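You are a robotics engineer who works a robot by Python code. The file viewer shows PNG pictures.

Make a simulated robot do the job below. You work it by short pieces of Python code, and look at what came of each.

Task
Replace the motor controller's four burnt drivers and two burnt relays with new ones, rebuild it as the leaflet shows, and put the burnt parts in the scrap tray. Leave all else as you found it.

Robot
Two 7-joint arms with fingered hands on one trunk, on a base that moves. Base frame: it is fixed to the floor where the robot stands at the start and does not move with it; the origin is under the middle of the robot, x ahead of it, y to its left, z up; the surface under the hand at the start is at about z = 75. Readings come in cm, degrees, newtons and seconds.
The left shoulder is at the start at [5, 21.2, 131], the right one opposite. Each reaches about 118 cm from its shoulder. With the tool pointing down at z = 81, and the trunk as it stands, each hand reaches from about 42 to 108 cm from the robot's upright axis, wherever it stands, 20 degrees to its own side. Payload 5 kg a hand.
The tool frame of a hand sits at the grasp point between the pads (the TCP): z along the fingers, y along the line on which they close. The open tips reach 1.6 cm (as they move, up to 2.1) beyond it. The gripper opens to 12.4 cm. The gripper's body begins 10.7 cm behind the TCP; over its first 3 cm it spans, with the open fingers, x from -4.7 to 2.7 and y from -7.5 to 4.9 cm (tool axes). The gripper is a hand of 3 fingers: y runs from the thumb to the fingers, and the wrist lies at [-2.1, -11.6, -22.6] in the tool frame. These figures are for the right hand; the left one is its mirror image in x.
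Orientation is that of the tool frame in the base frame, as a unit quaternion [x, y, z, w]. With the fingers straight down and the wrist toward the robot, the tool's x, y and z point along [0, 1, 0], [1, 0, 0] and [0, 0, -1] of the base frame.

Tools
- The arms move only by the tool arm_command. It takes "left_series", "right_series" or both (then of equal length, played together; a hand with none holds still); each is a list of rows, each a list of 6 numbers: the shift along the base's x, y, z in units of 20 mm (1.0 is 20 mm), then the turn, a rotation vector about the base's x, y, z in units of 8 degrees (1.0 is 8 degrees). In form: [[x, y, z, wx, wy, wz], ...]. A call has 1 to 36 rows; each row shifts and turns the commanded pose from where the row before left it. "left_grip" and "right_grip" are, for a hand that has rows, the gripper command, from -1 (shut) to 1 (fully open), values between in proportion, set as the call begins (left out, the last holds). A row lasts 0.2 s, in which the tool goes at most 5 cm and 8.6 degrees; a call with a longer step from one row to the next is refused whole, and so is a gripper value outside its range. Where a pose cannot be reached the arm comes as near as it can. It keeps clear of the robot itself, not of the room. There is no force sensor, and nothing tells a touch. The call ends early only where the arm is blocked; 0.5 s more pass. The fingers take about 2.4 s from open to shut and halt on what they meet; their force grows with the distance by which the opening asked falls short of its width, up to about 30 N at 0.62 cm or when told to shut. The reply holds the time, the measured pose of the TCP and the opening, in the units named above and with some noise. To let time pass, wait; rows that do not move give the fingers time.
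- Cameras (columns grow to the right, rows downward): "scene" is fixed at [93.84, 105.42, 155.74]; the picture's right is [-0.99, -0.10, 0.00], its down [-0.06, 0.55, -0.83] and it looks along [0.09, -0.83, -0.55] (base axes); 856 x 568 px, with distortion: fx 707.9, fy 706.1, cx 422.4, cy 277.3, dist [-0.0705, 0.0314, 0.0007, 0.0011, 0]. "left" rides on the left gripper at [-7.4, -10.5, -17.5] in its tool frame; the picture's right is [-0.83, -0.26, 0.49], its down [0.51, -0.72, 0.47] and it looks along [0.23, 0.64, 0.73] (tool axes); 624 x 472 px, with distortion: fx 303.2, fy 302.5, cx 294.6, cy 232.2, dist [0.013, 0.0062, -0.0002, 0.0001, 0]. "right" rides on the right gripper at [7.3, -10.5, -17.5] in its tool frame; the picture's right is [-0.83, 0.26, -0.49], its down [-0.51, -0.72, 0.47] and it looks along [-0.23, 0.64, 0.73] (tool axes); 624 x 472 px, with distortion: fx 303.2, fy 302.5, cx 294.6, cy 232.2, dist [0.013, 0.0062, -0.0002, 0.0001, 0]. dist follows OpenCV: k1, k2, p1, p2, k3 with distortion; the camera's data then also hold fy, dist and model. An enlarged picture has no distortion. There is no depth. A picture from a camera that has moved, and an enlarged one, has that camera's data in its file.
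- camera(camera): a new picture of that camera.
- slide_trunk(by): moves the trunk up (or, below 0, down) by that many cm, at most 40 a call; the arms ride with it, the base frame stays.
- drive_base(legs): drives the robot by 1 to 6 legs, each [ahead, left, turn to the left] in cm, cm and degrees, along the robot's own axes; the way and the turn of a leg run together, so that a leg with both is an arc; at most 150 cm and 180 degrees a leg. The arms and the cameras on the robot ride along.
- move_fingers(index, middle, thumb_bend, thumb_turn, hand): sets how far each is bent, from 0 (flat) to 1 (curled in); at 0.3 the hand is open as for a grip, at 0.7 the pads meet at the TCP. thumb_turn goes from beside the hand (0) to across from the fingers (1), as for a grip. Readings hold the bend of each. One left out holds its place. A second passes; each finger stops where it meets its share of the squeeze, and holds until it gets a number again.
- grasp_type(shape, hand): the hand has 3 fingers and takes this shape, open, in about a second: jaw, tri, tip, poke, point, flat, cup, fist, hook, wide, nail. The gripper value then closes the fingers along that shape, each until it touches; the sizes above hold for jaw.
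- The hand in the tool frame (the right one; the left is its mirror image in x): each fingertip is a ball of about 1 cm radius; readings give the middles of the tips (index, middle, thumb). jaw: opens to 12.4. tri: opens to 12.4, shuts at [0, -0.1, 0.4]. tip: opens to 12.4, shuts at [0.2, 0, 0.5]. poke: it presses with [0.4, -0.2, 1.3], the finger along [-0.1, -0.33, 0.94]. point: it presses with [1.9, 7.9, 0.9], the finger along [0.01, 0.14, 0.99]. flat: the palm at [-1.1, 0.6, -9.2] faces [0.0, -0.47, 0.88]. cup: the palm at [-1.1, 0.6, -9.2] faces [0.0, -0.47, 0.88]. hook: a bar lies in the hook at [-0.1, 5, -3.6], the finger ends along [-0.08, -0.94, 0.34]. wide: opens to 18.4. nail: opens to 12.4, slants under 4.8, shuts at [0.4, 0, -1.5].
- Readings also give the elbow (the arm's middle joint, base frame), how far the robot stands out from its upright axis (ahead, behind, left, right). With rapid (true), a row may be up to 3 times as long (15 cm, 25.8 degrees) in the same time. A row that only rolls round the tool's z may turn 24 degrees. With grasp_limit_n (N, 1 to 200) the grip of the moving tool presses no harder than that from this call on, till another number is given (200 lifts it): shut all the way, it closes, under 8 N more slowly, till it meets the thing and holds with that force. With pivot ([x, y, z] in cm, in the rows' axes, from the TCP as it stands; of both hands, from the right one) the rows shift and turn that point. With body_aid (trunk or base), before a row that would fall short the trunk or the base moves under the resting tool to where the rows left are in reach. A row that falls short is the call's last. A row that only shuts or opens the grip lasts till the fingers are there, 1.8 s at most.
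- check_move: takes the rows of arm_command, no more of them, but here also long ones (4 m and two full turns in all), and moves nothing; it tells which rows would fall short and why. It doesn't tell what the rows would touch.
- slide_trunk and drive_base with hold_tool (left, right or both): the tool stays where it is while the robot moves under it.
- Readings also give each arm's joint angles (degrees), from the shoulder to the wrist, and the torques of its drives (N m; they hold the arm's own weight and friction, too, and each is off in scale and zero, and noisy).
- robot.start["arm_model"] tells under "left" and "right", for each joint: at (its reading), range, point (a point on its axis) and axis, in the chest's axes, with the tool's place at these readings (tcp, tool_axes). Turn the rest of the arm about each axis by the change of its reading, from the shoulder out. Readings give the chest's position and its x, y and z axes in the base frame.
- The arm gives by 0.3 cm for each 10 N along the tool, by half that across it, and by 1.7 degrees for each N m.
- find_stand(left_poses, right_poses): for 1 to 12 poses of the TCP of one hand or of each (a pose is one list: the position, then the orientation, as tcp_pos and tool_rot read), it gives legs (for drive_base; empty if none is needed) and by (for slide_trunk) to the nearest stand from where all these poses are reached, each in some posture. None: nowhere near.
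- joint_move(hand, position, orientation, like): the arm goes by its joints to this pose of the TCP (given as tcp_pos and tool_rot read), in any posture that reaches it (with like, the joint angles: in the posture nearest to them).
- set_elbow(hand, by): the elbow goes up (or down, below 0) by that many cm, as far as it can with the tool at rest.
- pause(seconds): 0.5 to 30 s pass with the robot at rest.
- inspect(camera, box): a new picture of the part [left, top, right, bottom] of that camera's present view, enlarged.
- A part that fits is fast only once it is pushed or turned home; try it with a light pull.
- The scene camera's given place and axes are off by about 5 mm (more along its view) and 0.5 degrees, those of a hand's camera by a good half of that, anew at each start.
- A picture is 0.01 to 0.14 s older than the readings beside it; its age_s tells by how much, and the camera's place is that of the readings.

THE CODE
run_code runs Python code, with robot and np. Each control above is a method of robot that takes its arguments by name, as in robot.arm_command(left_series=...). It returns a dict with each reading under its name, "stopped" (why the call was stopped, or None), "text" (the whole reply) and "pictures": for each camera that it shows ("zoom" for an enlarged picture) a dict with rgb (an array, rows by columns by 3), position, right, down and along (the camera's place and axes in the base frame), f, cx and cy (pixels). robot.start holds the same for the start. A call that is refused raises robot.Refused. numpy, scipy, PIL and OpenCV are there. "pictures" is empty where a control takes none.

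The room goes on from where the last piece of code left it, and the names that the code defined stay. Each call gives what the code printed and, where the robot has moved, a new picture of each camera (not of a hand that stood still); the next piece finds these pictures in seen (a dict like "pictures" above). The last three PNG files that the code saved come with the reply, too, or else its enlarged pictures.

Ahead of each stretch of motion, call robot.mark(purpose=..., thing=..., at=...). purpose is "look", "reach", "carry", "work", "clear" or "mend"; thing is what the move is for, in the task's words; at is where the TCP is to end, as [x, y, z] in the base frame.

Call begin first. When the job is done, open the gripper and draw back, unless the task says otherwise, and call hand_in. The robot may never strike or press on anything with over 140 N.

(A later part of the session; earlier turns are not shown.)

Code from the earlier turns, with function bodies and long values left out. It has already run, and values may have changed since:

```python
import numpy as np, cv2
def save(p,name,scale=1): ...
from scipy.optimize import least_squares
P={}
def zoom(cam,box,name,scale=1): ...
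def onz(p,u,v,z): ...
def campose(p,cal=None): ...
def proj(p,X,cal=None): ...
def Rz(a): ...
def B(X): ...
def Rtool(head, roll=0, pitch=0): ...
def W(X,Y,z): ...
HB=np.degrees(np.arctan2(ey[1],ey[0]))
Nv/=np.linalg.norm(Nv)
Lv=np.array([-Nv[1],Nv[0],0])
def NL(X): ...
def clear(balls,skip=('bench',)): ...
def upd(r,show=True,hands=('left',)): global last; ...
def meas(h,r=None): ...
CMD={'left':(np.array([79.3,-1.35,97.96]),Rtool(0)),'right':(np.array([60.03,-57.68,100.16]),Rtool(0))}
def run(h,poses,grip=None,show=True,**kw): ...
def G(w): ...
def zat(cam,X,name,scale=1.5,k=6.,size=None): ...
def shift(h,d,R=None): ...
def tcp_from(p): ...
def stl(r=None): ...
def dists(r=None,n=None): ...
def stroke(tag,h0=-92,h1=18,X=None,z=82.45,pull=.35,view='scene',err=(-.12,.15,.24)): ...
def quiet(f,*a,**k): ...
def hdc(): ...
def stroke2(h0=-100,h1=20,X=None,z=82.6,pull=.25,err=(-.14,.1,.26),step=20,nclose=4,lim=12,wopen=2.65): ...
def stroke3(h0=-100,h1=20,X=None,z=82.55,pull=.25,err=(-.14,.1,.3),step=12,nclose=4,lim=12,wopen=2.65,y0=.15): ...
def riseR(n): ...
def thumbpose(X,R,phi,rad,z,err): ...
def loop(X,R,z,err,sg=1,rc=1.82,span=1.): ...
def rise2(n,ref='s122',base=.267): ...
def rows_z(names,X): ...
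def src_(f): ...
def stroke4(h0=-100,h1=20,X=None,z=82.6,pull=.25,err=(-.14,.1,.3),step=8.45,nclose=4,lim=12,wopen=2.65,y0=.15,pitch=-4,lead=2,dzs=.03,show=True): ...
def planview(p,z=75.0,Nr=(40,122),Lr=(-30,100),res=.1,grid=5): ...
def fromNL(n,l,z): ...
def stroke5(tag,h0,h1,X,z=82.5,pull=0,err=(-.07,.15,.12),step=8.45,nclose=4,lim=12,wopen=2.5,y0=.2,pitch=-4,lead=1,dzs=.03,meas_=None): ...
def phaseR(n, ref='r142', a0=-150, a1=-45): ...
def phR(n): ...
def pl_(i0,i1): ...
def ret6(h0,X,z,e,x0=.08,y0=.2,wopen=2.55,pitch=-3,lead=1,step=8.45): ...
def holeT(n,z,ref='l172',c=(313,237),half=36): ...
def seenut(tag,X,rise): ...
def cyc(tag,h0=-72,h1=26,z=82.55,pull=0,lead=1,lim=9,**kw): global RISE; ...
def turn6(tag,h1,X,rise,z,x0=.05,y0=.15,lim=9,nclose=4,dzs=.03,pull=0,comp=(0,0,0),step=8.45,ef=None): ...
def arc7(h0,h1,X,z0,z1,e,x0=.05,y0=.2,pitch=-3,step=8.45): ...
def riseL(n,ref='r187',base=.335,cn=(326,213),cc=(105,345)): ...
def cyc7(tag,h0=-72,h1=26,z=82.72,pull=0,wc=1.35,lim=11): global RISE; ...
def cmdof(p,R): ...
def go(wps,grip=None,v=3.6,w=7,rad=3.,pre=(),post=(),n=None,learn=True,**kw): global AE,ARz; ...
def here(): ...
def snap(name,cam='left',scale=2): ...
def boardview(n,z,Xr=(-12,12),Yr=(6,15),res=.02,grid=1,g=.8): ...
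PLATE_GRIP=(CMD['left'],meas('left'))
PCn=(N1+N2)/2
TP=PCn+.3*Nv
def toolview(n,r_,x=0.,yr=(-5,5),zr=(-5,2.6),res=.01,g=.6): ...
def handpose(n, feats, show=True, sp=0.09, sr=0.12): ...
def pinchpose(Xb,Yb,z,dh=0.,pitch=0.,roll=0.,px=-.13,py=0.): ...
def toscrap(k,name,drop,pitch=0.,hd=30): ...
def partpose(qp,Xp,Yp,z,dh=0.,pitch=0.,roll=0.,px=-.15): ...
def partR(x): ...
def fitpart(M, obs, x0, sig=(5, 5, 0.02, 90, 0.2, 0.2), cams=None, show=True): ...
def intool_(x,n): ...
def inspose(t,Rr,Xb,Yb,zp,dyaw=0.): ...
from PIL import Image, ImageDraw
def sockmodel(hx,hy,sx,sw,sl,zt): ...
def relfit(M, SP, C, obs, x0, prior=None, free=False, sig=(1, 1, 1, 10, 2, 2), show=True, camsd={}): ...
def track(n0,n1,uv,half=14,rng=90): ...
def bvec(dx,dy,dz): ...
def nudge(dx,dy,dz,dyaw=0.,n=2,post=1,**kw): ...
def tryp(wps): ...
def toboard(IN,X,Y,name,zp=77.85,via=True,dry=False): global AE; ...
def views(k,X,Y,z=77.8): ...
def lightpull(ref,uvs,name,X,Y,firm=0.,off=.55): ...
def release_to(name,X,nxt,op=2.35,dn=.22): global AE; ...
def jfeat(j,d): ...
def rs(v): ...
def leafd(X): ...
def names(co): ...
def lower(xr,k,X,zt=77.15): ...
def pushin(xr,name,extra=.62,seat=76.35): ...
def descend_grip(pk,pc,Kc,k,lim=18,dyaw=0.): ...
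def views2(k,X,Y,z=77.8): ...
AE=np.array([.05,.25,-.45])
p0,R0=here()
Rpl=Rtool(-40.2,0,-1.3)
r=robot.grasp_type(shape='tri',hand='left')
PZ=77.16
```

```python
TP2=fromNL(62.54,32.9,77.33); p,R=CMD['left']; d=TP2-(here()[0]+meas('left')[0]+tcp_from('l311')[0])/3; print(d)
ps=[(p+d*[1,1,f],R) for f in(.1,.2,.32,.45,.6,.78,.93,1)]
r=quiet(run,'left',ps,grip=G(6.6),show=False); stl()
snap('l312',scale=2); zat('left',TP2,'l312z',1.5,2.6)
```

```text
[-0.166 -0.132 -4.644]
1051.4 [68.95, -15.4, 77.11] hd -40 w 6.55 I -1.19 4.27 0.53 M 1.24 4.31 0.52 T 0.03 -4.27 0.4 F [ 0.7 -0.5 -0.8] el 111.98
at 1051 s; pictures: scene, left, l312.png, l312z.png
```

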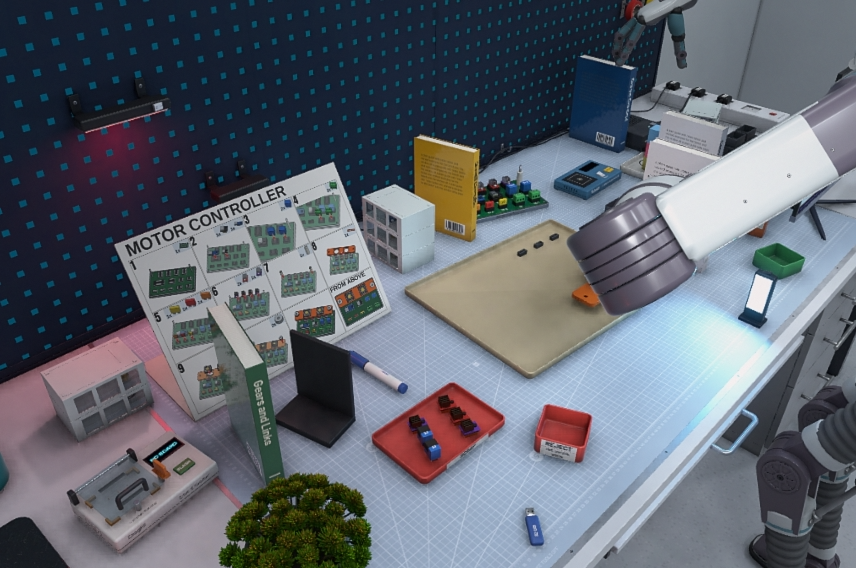

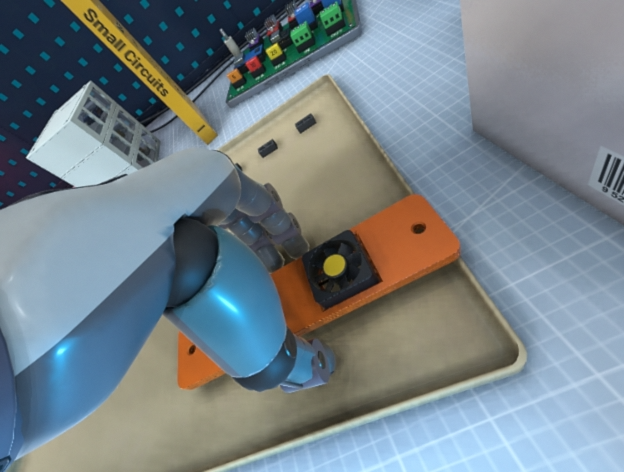

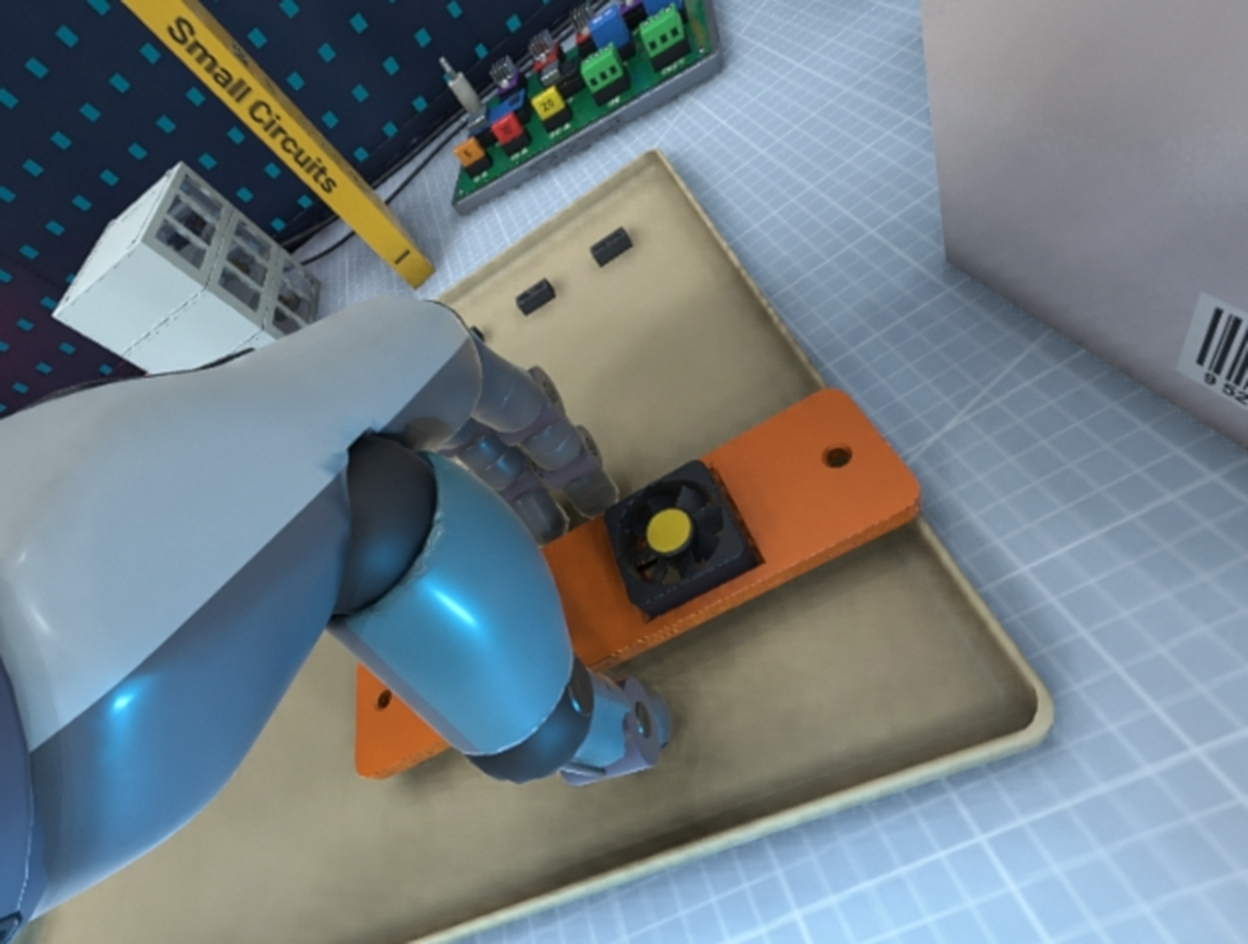

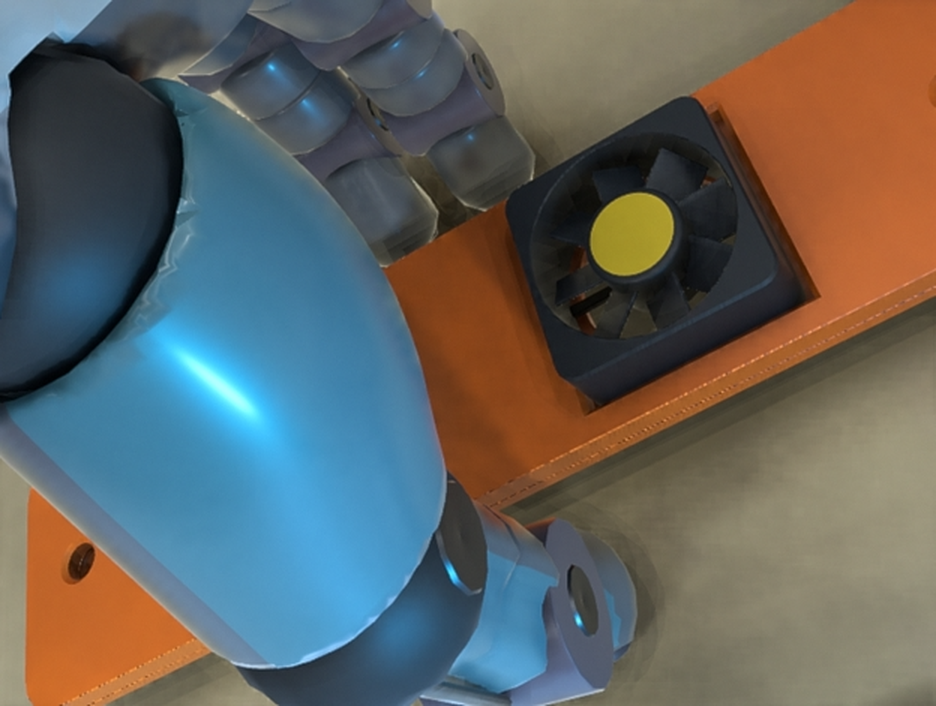

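```python
def holes_tool(nR,uR,nL,uL,sp=18.8,show=True):
    # hole centres (top face) in the tool frame, assuming the plate is level in the base frame
    def pts(z): return onz(nR,*uR,z),onz(nL,*uL,z)
    z0=tcp_from(nR)[0][2]; s=least_squares(lambda v:np.linalg.norm(np.subtract(*pts(v[0])))-sp,[z0]); a,b=pts(s.x[0])
    p,R=tcp_from(nR); p2,R2=tcp_from(nL); ta,tb=R.T@(a-p),R2.T@(b-p2)
    if show: print('R',np.round(ta,2),'L',np.round(tb,2),'mid',np.round((ta+tb)/2,2),'z',round(s.x[0],2))
    return ta,tb
holes_tool('hR0',(322,232),'hL0',(314,231))
for nm,s_ in (('R',-1),('L',1)): zat('left',fromNL(62.24,32.9,77.3)+s_*9.4*Lv,'l313'+nm,1.,6)
```

```text
R [-9.44 -0.3   0.04] L [ 9.36 -0.22  0.04] mid [-0.04 -0.26  0.04] z 80.44
at 1051 s; pictures: l313R.png, l313L.png
```

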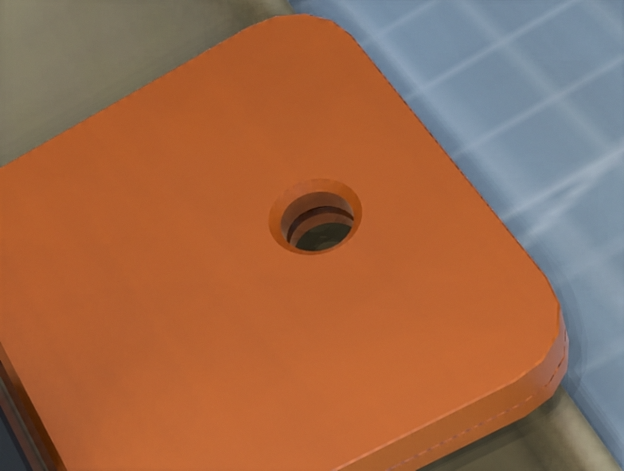

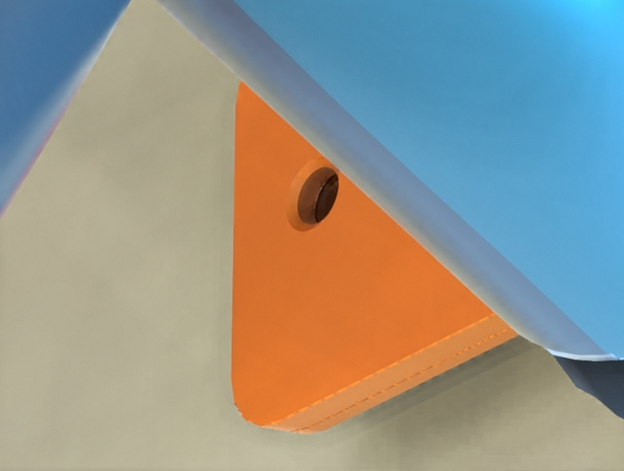

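```python
a_,b_=holes_tool('l313R',(315.5,216.5),'l313L',(313,194)); print(tcp_from('l313R')[0])
```

```text
R [-9.34 -0.06 -0.17] L [ 9.46  0.24 -0.16] mid [ 0.06  0.09 -0.17] z 77.36
[ 68.839 -15.359  77.189]
at 1051 s; pictures: none, as the robot has not moved
```

```python
p,R=CMD['left']; ps=[(p+.28*Nv+[0,0,.2],Rz(-.6)@R)]*4
r=quiet(run,'left',ps,grip=-1,grasp_limit_n=14,show=False); stl()
for nm,s_ in (('R',-1),('L',1)): zat('left',fromNL(62.24,32.9,77.3)+s_*9.4*Lv,'l314'+nm,1.,6)
zat('left',TP2,'l314z',1.5,2.6)
```

```text
1052.7 [68.99, -15.4, 77.39] hd -41 w 4.82 I -1.16 3.33 0.51 M 1.25 3.28 0.33 T 0.07 -3.52 0.35 F [ 0.3 -0.1 -0.7] el 112.52
at 1053 s; pictures: scene, left, l314R.png, l314L.png, l314z.png
```

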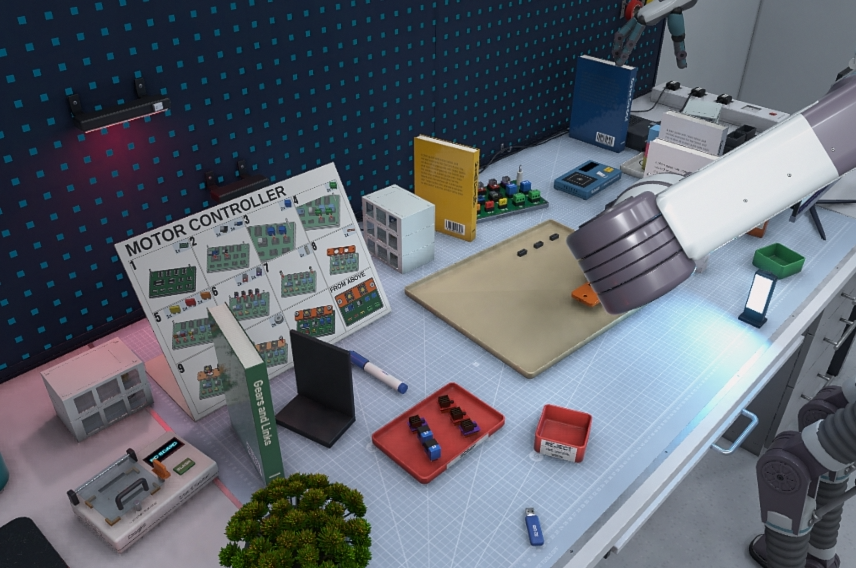

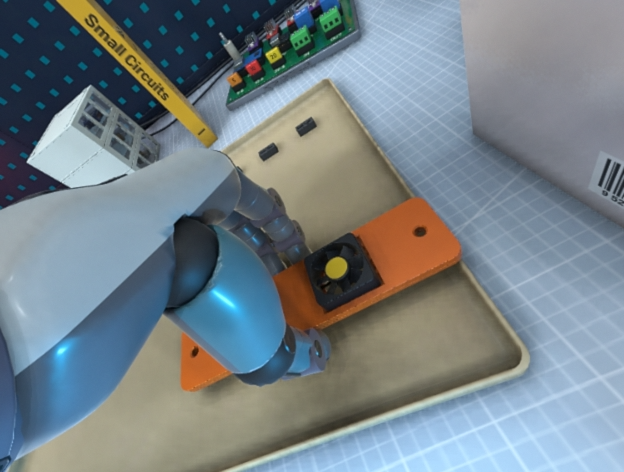

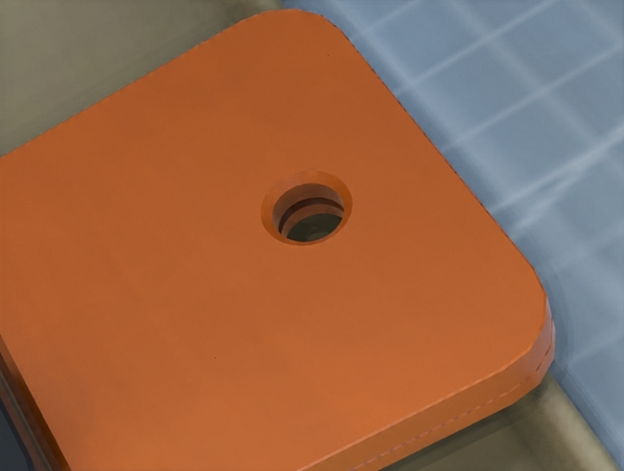

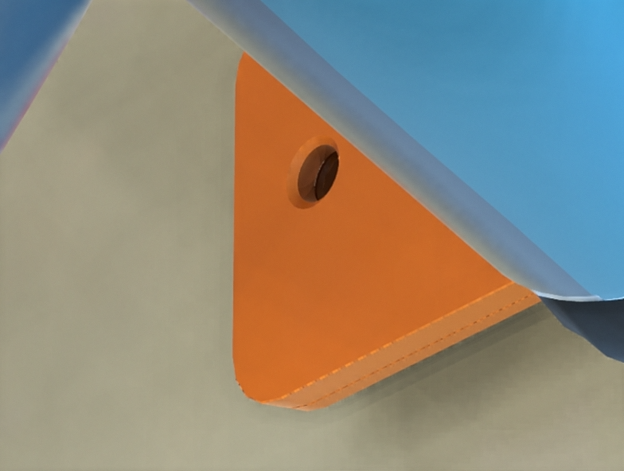

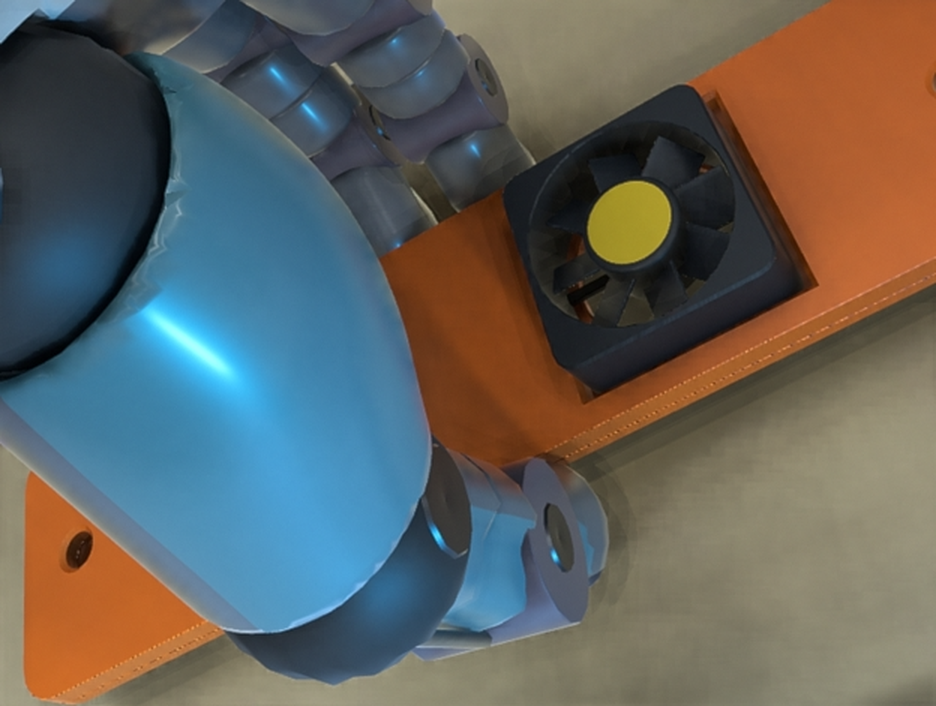

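```python
HR,HL=holes_tool('l314R',(306.5,207.5),'l314L',(313,172))
def platepose(HR,HL,z,dX=0.,dY=0.,pitch=-1.3):
    yaw=np.degrees(np.arctan2(HL[1]-HR[1],HL[0]-HR[0])); R=Rtool(HB+yaw,0,pitch); m=R@((HR+HL)/2); p=W(dX,10.5+dY,0)-m; p[2]=z; return p,R
pk,Rk=platepose(HR,HL,82.7,.08); print(B(pk),[np.round(B(pk+Rk@h),2) for h in(HR,HL)])
p0,R0=here(); dAE=np.array([.05,.22,-.45])-AE
wps=[(p0+[0,0,5.5],R0),(fromNL(74,31,85),Rtool(-43,0,-1.3)),(fromNL(90,23,86),Rtool(-52,0,-1.3)),(pk-dAE+[0,0,3],Rk),(pk-dAE,Rk)]
ps=go(wps,v=3.2,w=5,rad=3,dry=True,post=1)
def plateclear(ps): return sorted((clear([(p+AE+R@np.array([a,b,.3]),.3) for a in(-11.2,-6,6,11.2) for b in(-3,2.6)])[0],i) for i,(p,R) in enumerate(ps))[:3]
print(plateclear(ps)); print([np.round(NL(p+AE),1).tolist() for p,R in ps])
```

```text
R [-9.35 -0.11  0.15] L [9.45 0.11 0.14] mid [ 0.05 -0.    0.14] z 77.31
[ 0.133 10.498 82.7  ] [array([ 9.48, 10.5 , 82.55]), array([-9.32, 10.5 , 82.56])]
rows 20 clear (np.float64(3.5), 'wbook') row 8 q [ 87.  26. -82.  66.  52. -46.  33.]
[((np.float64(3.5), 'wbook'), 5), ((np.float64(3.9), 'wbook'), 6), ((np.float64(3.9), 'ybook0'), 10)]
[[62.8, 32.9, 78.7], [62.9, 32.9, 81.2], [64.9, 32.5, 83.3], [67.9, 32.0, 83.9], [70.9, 31.5, 84.4], [73.9, 30.8, 84.9], [76.7, 29.6, 85.2], [79.5, 28.3, 85.3], [82.3, 26.9, 85.5], [85.0, 25.5, 85.7], [87.8, 24.1, 85.9], [90.7, 23.1, 86.0], [93.7, 22.6, 85.9], [96.8, 22.3, 85.9], [99.9, 22.0, 85.9], [103.0, 21.7, 85.8], [106.0, 21.3, 85.8], [107.3, 21.2, 84.0], [107.3, 21.2, 82.8], [107.3, 21.2, 82.8]]
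at 1053 s; pictures: none, as the robot has not moved
```

```python
robot.mark(purpose='carry',thing='fan plate',at=list(np.round(pk-[0,0,2.2],1)))
r=go(wps,v=3.2,w=5,rad=3,post=1)
def pviews(k,z=82.2):
    zat('left',W(9.4,10.5,z),'l%dR'%k,1.,6); zat('left',W(-9.4,10.5,z),'l%dL'%k,1.,6); zat('scene',W(9.4,10.5,z-.5),'s%d'%k,1.,20); zat('right',W(9.4,10.5,z-.5),'r%dR'%k,1.,10); zat('right',W(-9.4,10.5,z-.5),'r%dL'%k,1.,10)
    im=[Image.fromarray(P[n]['rgb']).resize((624,int(624*P[n]['rgb'].shape[0]/P[n]['rgb'].shape[1]))) for n in('l%dL'%k,'l%dR'%k,'r%dL'%k,'r%dR'%k)]
    S=Image.new('RGB',(1248,944))
    for i,m in enumerate(im): S.paste(m,(624*(i%2),472*(i//2)))
    save(P['s%d'%k],'ps.png'); S.save('pv.png')
pviews(315); snap('l315',scale=2)
```

```text
rows 20 clear (np.float64(3.5), 'wbook') row 8 q [ 87.  26. -82.  66.  52. -46.  33.]
   err [ 0.11  0.36 -0.35] [0.09 0.04 0.2 ]
1057.0 [95.61, -53.08, 82.8] hd -58 w 4.56 I -1.22 3.22 0.52 M 1.34 3.2 0.43 T 0.07 -3.52 0.35 F [-0.1  0.8 -0.1] el 114.5
at 1057 s; pictures: scene, left, ps.png, pv.png, l315.png
```

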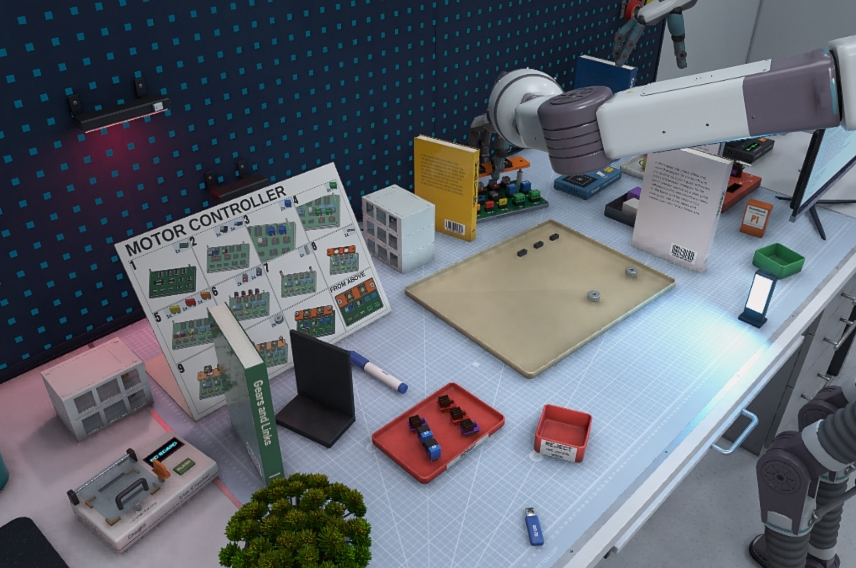

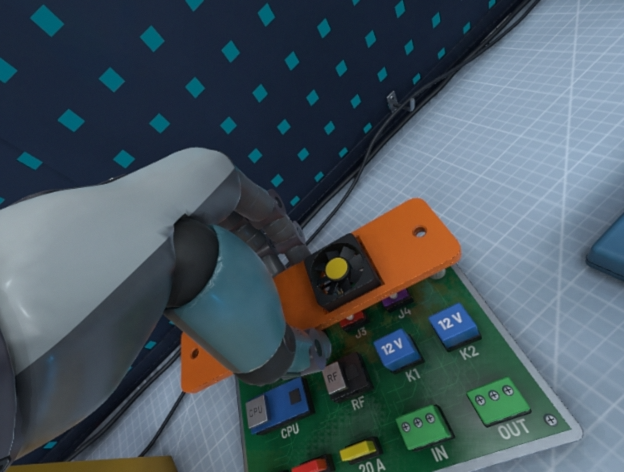

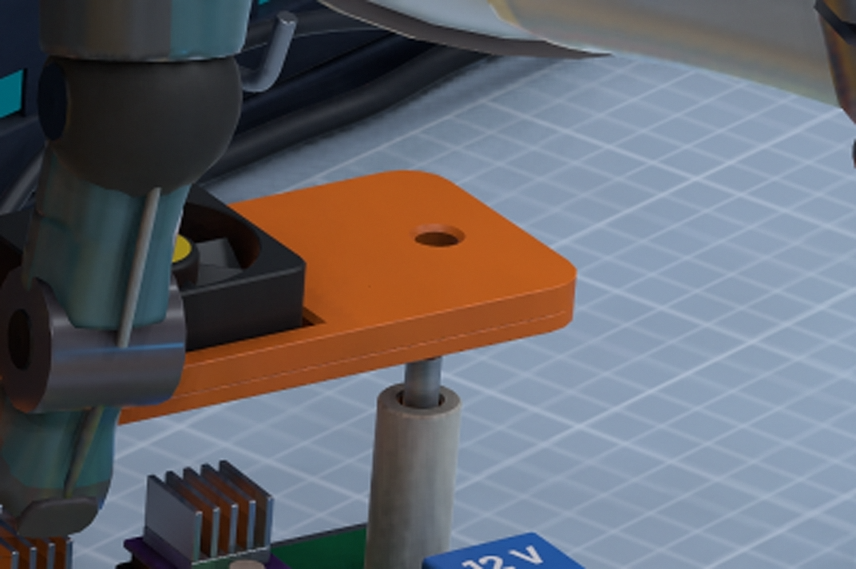

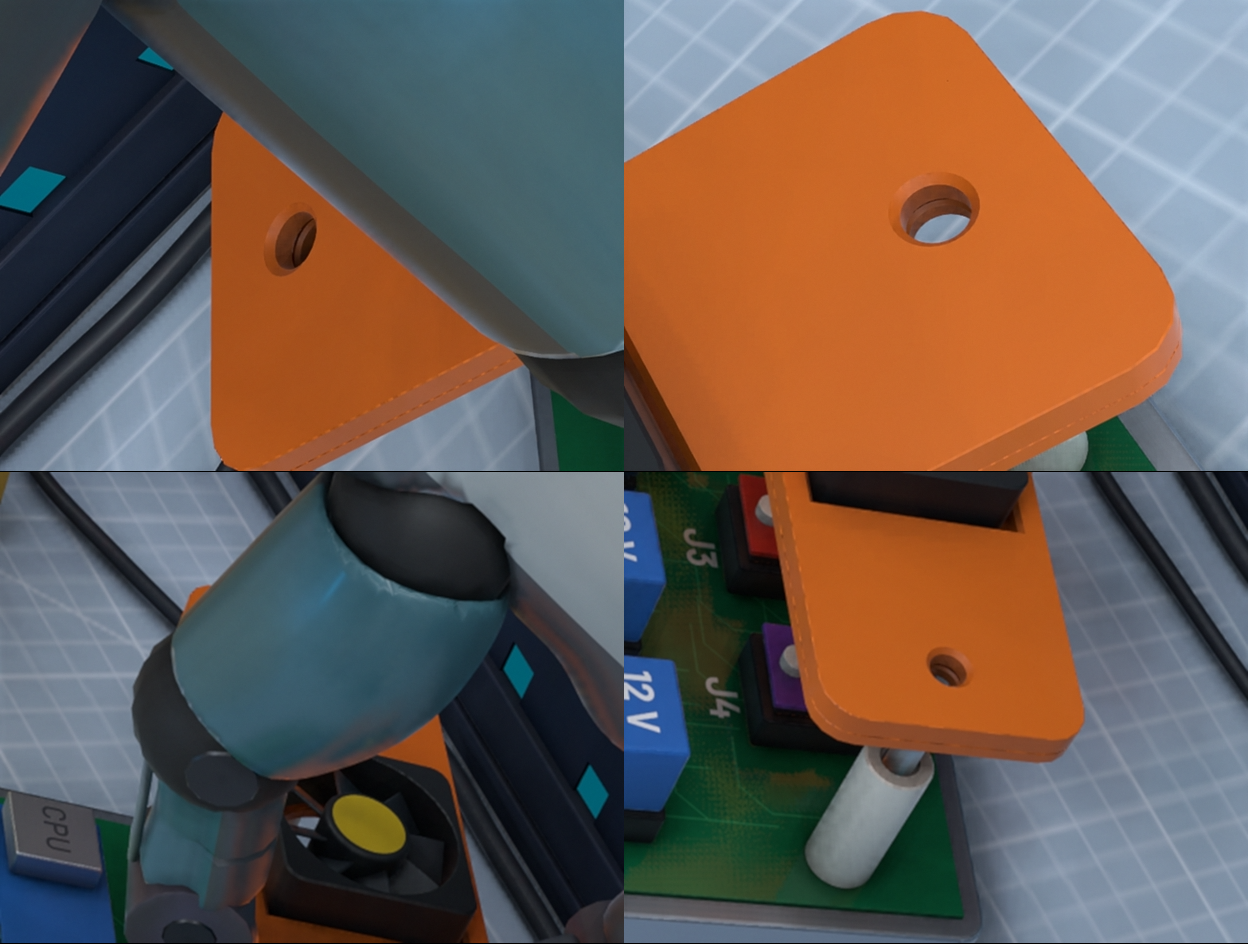

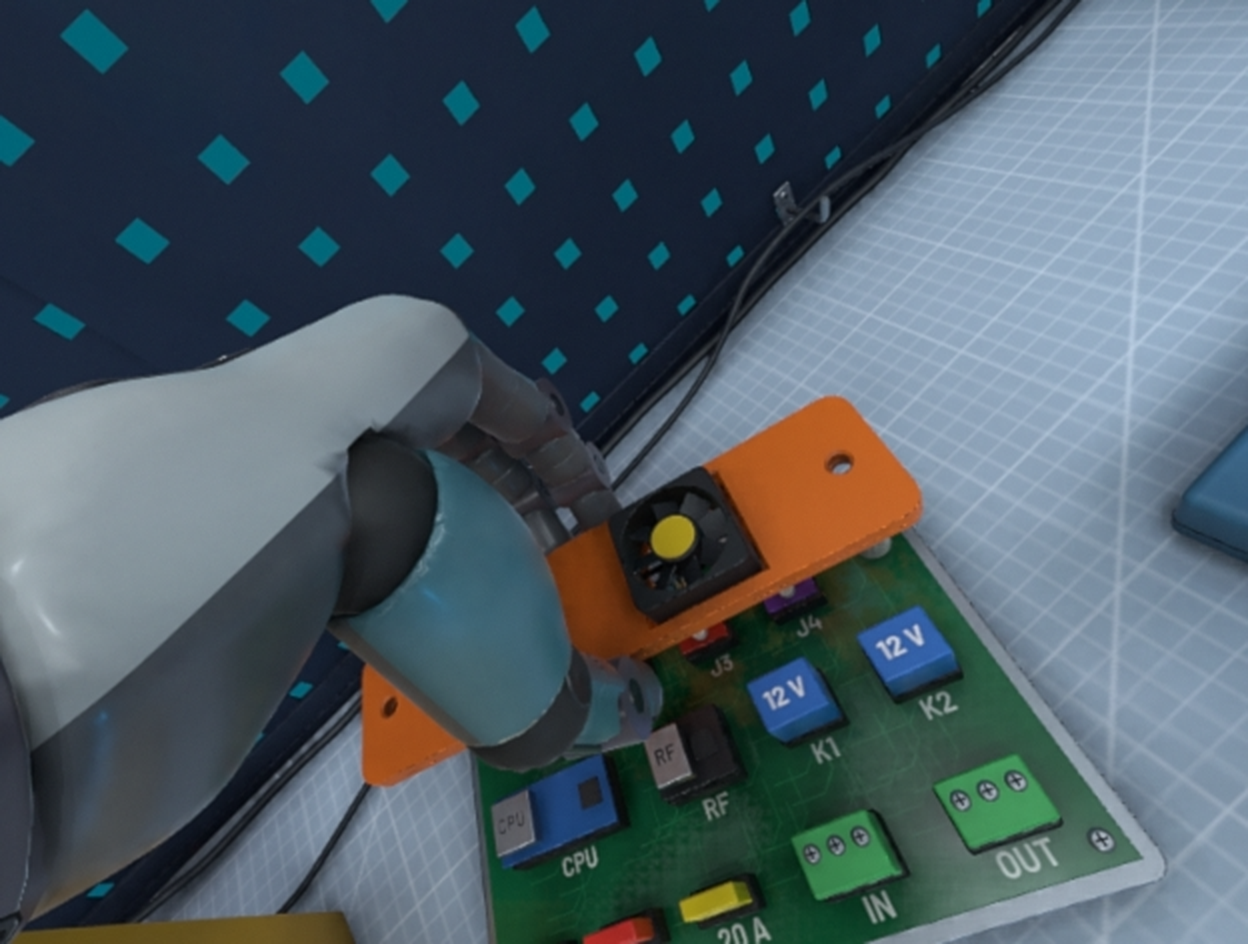

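```python
import time, inspect
pviews(316)
zoom('left',[0,0,624,472],'l316',2) if False else None
print(B(here()[0]), B(meas('left')[0]), PLATE_GRIP)
print([k for k in P if k.startswith('h') ][:40])
```

```text
[ 0.007 10.419 82.787] [ 0.011 10.411 82.8  ] ((array([ 95.664, -53.698,  80.814]), array([[ 0.856,  0.516,  0.012],
       [ 0.516, -0.856, -0.019],
       [-0.   ,  0.023, -1.   ]])), (array([ 95.88, -53.56,  80.56]), array([[ 0.852,  0.524,  0.011],
       [ 0.524, -0.852, -0.018],
       [ 0.   ,  0.021, -1.   ]])))
['hR0', 'hL0', 'hR1', 'hL1']
at 1057 s; pictures: r316L.png, ps.png, pv.png
```

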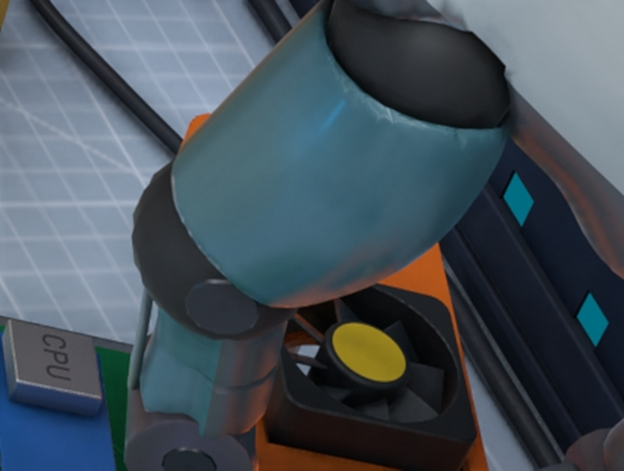

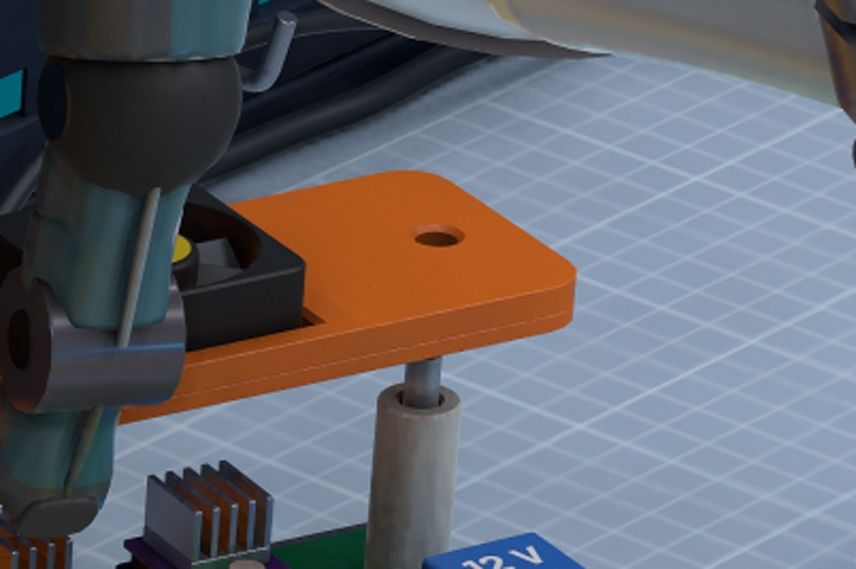

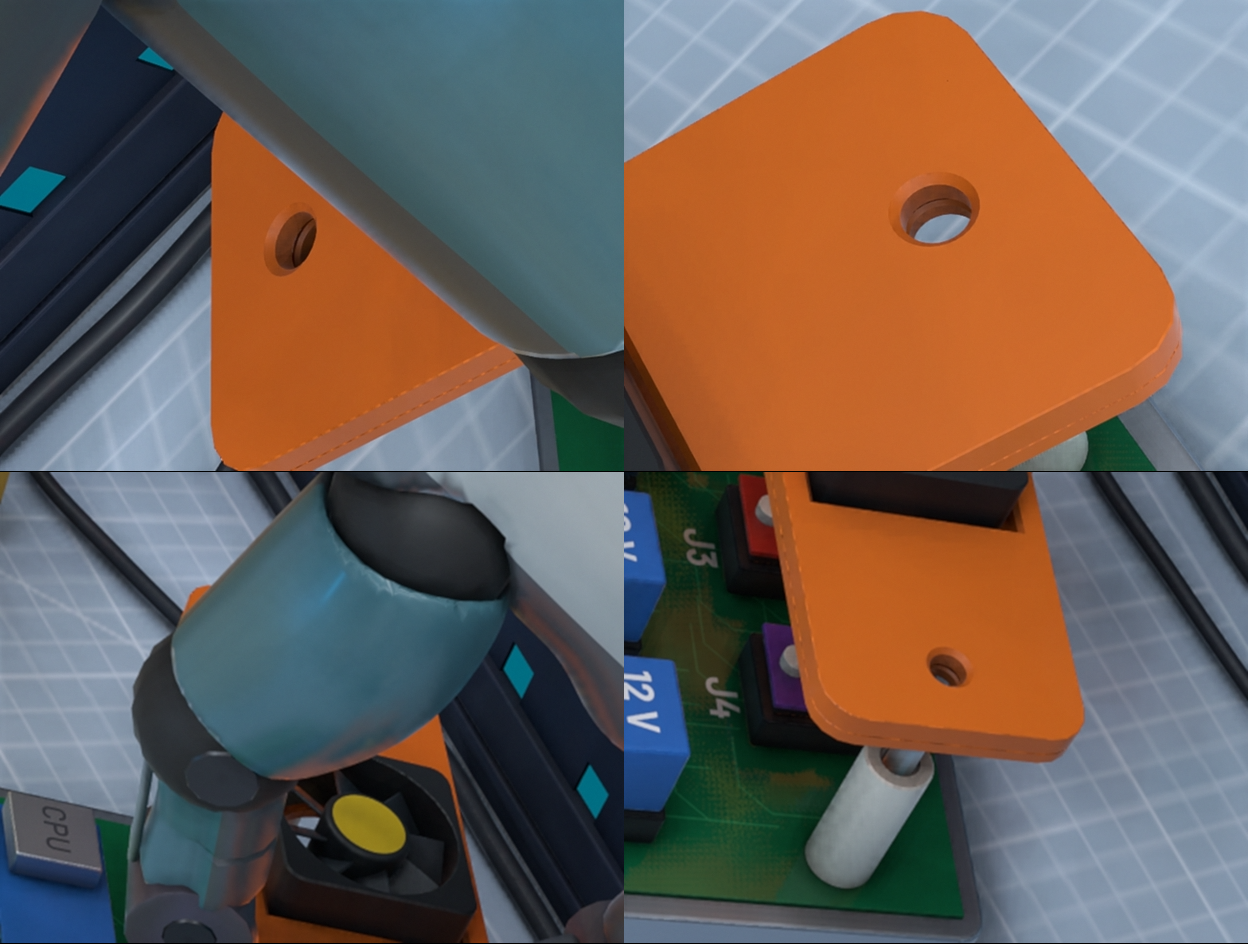

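```python
def tri2(obs):
    A=np.zeros((3,3));b=np.zeros(3)
    for n,uv in obs:
        o=np.array(P[n]['position']); d=onz(n,*uv,70.)-o; d/=np.linalg.norm(d); M=np.eye(3)-np.outer(d,d); A+=M;b+=M@o
    X=np.linalg.solve(A,b); return X
h=tri2([('s316',(440,236)),('r316R',(324,194))]); s=tri2([('s316',(421,398)),('r316R',(279,291))])
print(B(h),B(s))
for z in (82.8,82.9,83.0): print(z,B(onz('s316',440,236,z)),B(onz('r316R',324,194,z)))
print(B(onz('s316',421,398,79.85)),B(onz('r316R',279,291,79.85)))
ta,tb=holes_tool('l316R',(310,208),'l316L',(290,239))
p,R=here(); print(B(p+R@ta),B(p+R@tb))
zat('left',W(4,6,79),'l316',2,2.5)
zat('scene',W(9.4,10.5,81),'s316z',1.,30); zat('right',W(9.4,10.5,81),'r316z',1.5,18)
```

```text
[ 9.311 10.255 82.871] [ 9.366 10.493 79.823]
82.8 [ 9.235 10.065 82.8  ] [ 9.196 10.368 82.8  ]
82.9 [ 9.111  9.877 82.9  ] [ 9.275 10.318 82.9  ]
83.0 [ 8.986  9.689 83.   ] [ 9.354 10.267 83.   ]
[ 9.217 10.205 79.85 ] [ 9.342 10.539 79.85 ]
R [-9.33 -0.09  0.17] L [9.47 0.02 0.16] mid [ 0.07 -0.03  0.17] z 82.73
[ 9.333 10.463 82.613] [-9.466 10.313 82.625]
at 1057 s; pictures: l316.png, s316z.png, r316z.png
```

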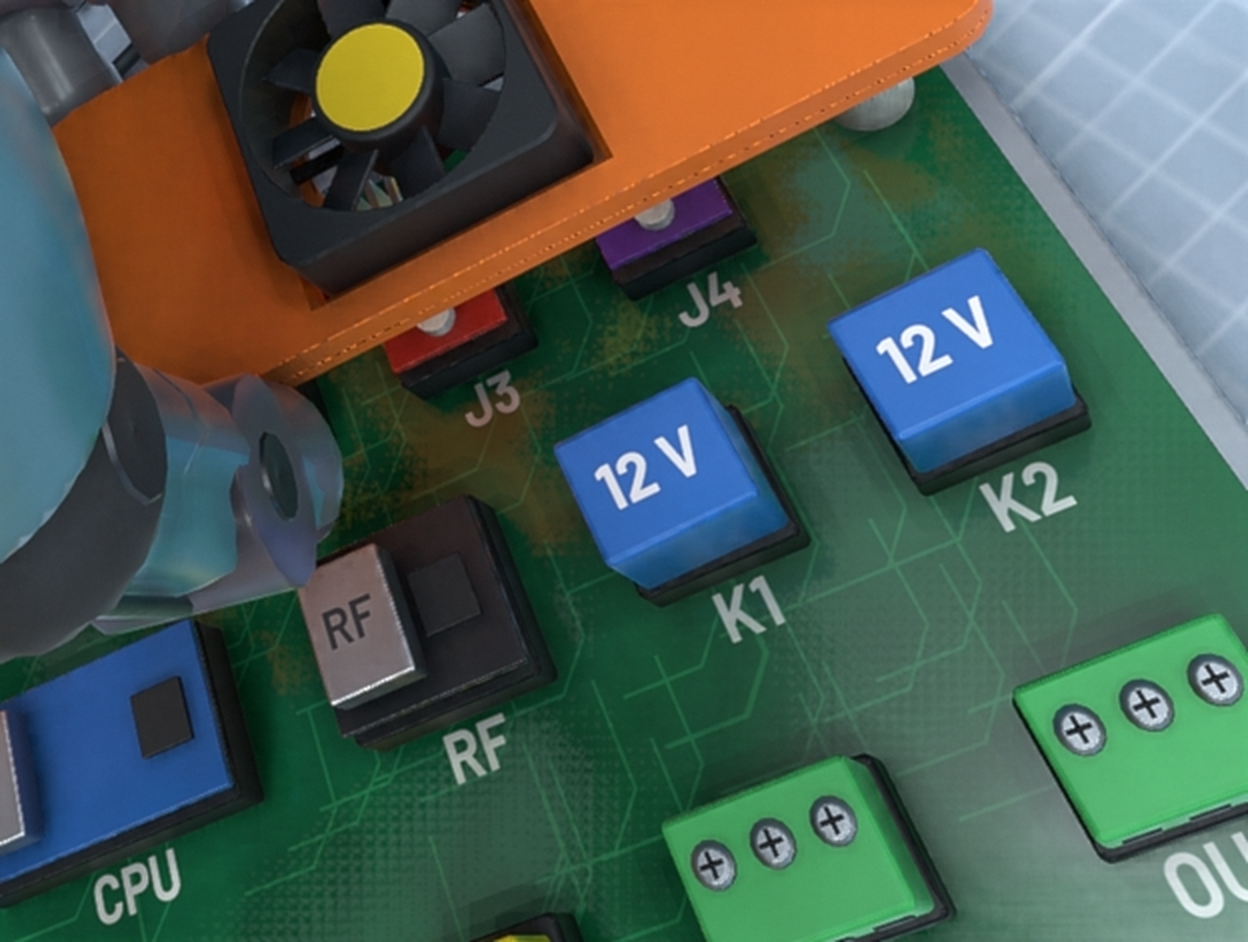

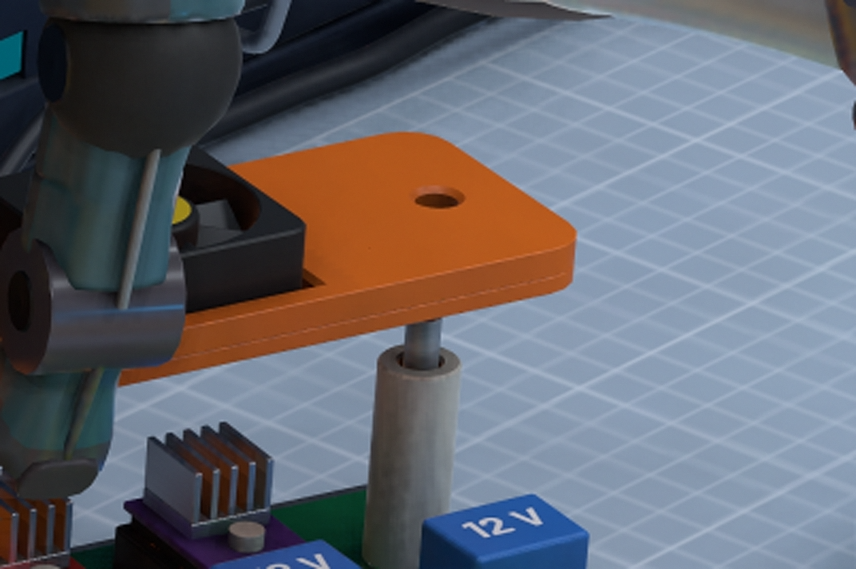

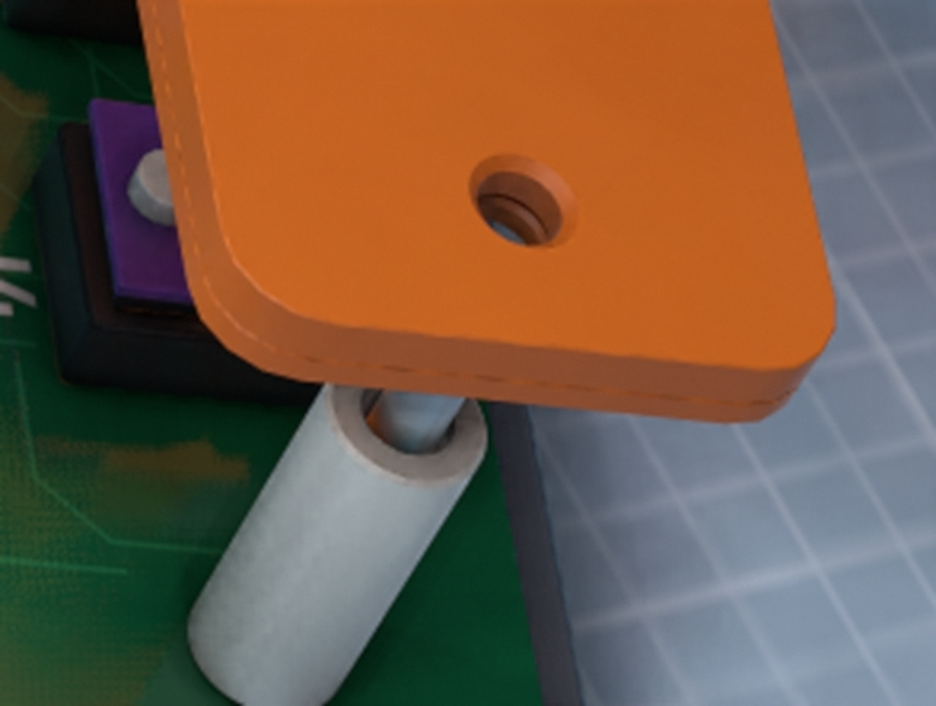

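```python
from PIL import ImageDraw
def drawax(n,X,Y,zs=(76.5,79.85,81.38,82.6,82.9),out=None,sc=2):
    im=Image.fromarray(P[n]['rgb']); im=im.resize((int(im.width*sc),int(im.height*sc)),Image.LANCZOS); d=ImageDraw.Draw(im)
    uv=proj(P[n],np.array([W(X,Y,z) for z in zs]))*sc
    d.line([tuple(uv[0]),tuple(uv[-1])],fill=(0,255,0))
    for u,v in uv: d.ellipse([u-2,v-2,u+2,v+2],fill=(255,0,255))
    return im,uv/sc
a,u1=drawax('s316z',9.4,10.5,sc=2); b,u2=drawax('r316z',9.4,10.5,sc=1.5)
print(u1,u2,P['s316z']['rgb'].shape,P['r316z']['rgb'].shape,P['s316z'].get('scale'),P['r316z'].get('scale'))
a.crop((650,280,1050,1130)).save('a.png'); b.crop((400,150,950,800)).resize((1100,1300),Image.LANCZOS).save('b.png')
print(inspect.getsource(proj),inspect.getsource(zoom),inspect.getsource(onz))
```

```text
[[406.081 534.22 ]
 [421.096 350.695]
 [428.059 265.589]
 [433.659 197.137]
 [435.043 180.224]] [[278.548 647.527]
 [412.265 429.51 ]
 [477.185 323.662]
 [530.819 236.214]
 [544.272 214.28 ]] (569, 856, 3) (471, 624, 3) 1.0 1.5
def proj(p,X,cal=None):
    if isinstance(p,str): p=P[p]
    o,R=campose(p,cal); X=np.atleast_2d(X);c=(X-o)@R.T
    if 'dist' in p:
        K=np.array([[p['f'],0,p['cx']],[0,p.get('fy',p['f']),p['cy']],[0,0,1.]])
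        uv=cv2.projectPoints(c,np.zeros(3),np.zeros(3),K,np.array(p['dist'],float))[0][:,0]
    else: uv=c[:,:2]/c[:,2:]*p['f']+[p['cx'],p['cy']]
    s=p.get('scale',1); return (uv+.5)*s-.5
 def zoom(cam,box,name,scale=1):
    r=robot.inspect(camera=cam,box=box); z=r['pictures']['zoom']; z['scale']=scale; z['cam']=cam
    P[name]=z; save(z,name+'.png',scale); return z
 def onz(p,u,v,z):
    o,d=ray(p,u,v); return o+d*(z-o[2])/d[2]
at 1057 s; pictures: a.png, b.png
```

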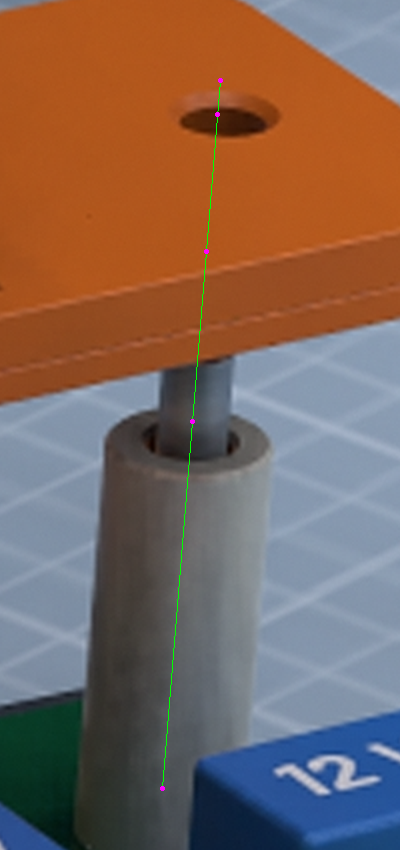

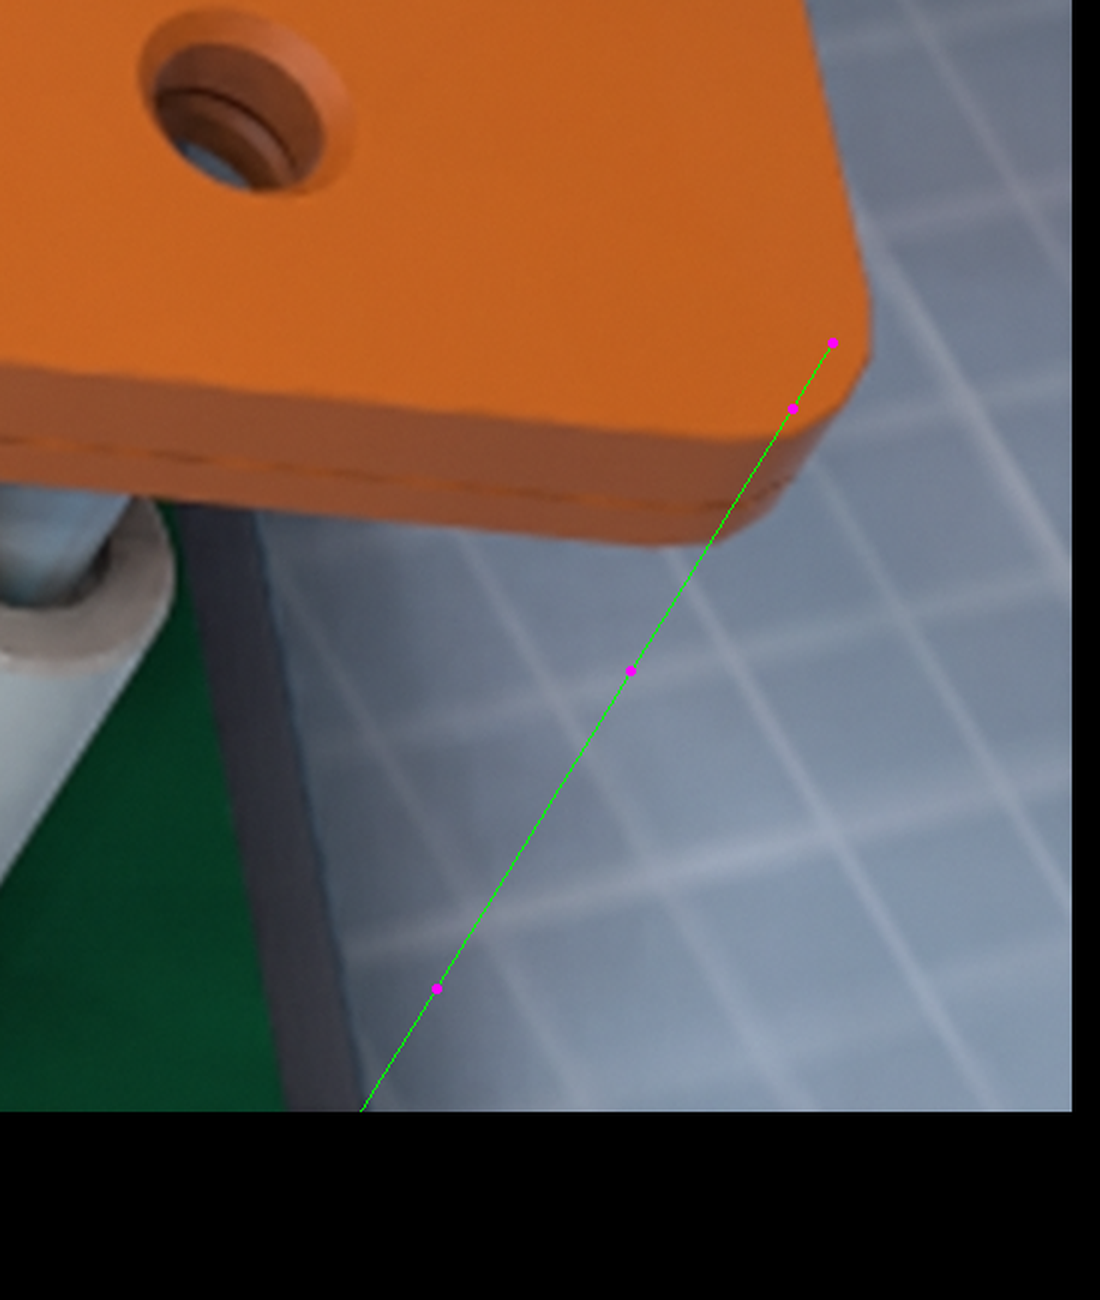

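```python
for nm,uv in dict(K1BL=(556,444),K1BR=(693,378),K1FL=(611,567),K1FR=(759,488),K2BL=(828,318),K2BR=(983,249),K2FL=(898,437),K2FR=(1064,362)).items():
    print(nm,np.round(B(onz('l316',*uv,78.99)),2))
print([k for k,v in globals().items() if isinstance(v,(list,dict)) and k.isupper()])
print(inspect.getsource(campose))
zat('left',W(6.1,5.85,79),'l316k',2,5.5)
```

```text
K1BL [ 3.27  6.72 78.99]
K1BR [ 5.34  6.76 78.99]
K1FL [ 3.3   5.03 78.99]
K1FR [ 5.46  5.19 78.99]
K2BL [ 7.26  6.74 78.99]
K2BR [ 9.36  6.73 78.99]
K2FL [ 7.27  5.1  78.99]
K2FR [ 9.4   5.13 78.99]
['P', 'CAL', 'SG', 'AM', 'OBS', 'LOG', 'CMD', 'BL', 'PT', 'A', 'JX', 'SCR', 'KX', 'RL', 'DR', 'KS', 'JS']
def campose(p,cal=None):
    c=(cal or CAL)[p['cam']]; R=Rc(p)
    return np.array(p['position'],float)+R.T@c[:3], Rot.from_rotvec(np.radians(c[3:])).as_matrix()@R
at 1057 s; pictures: l316k.png
```

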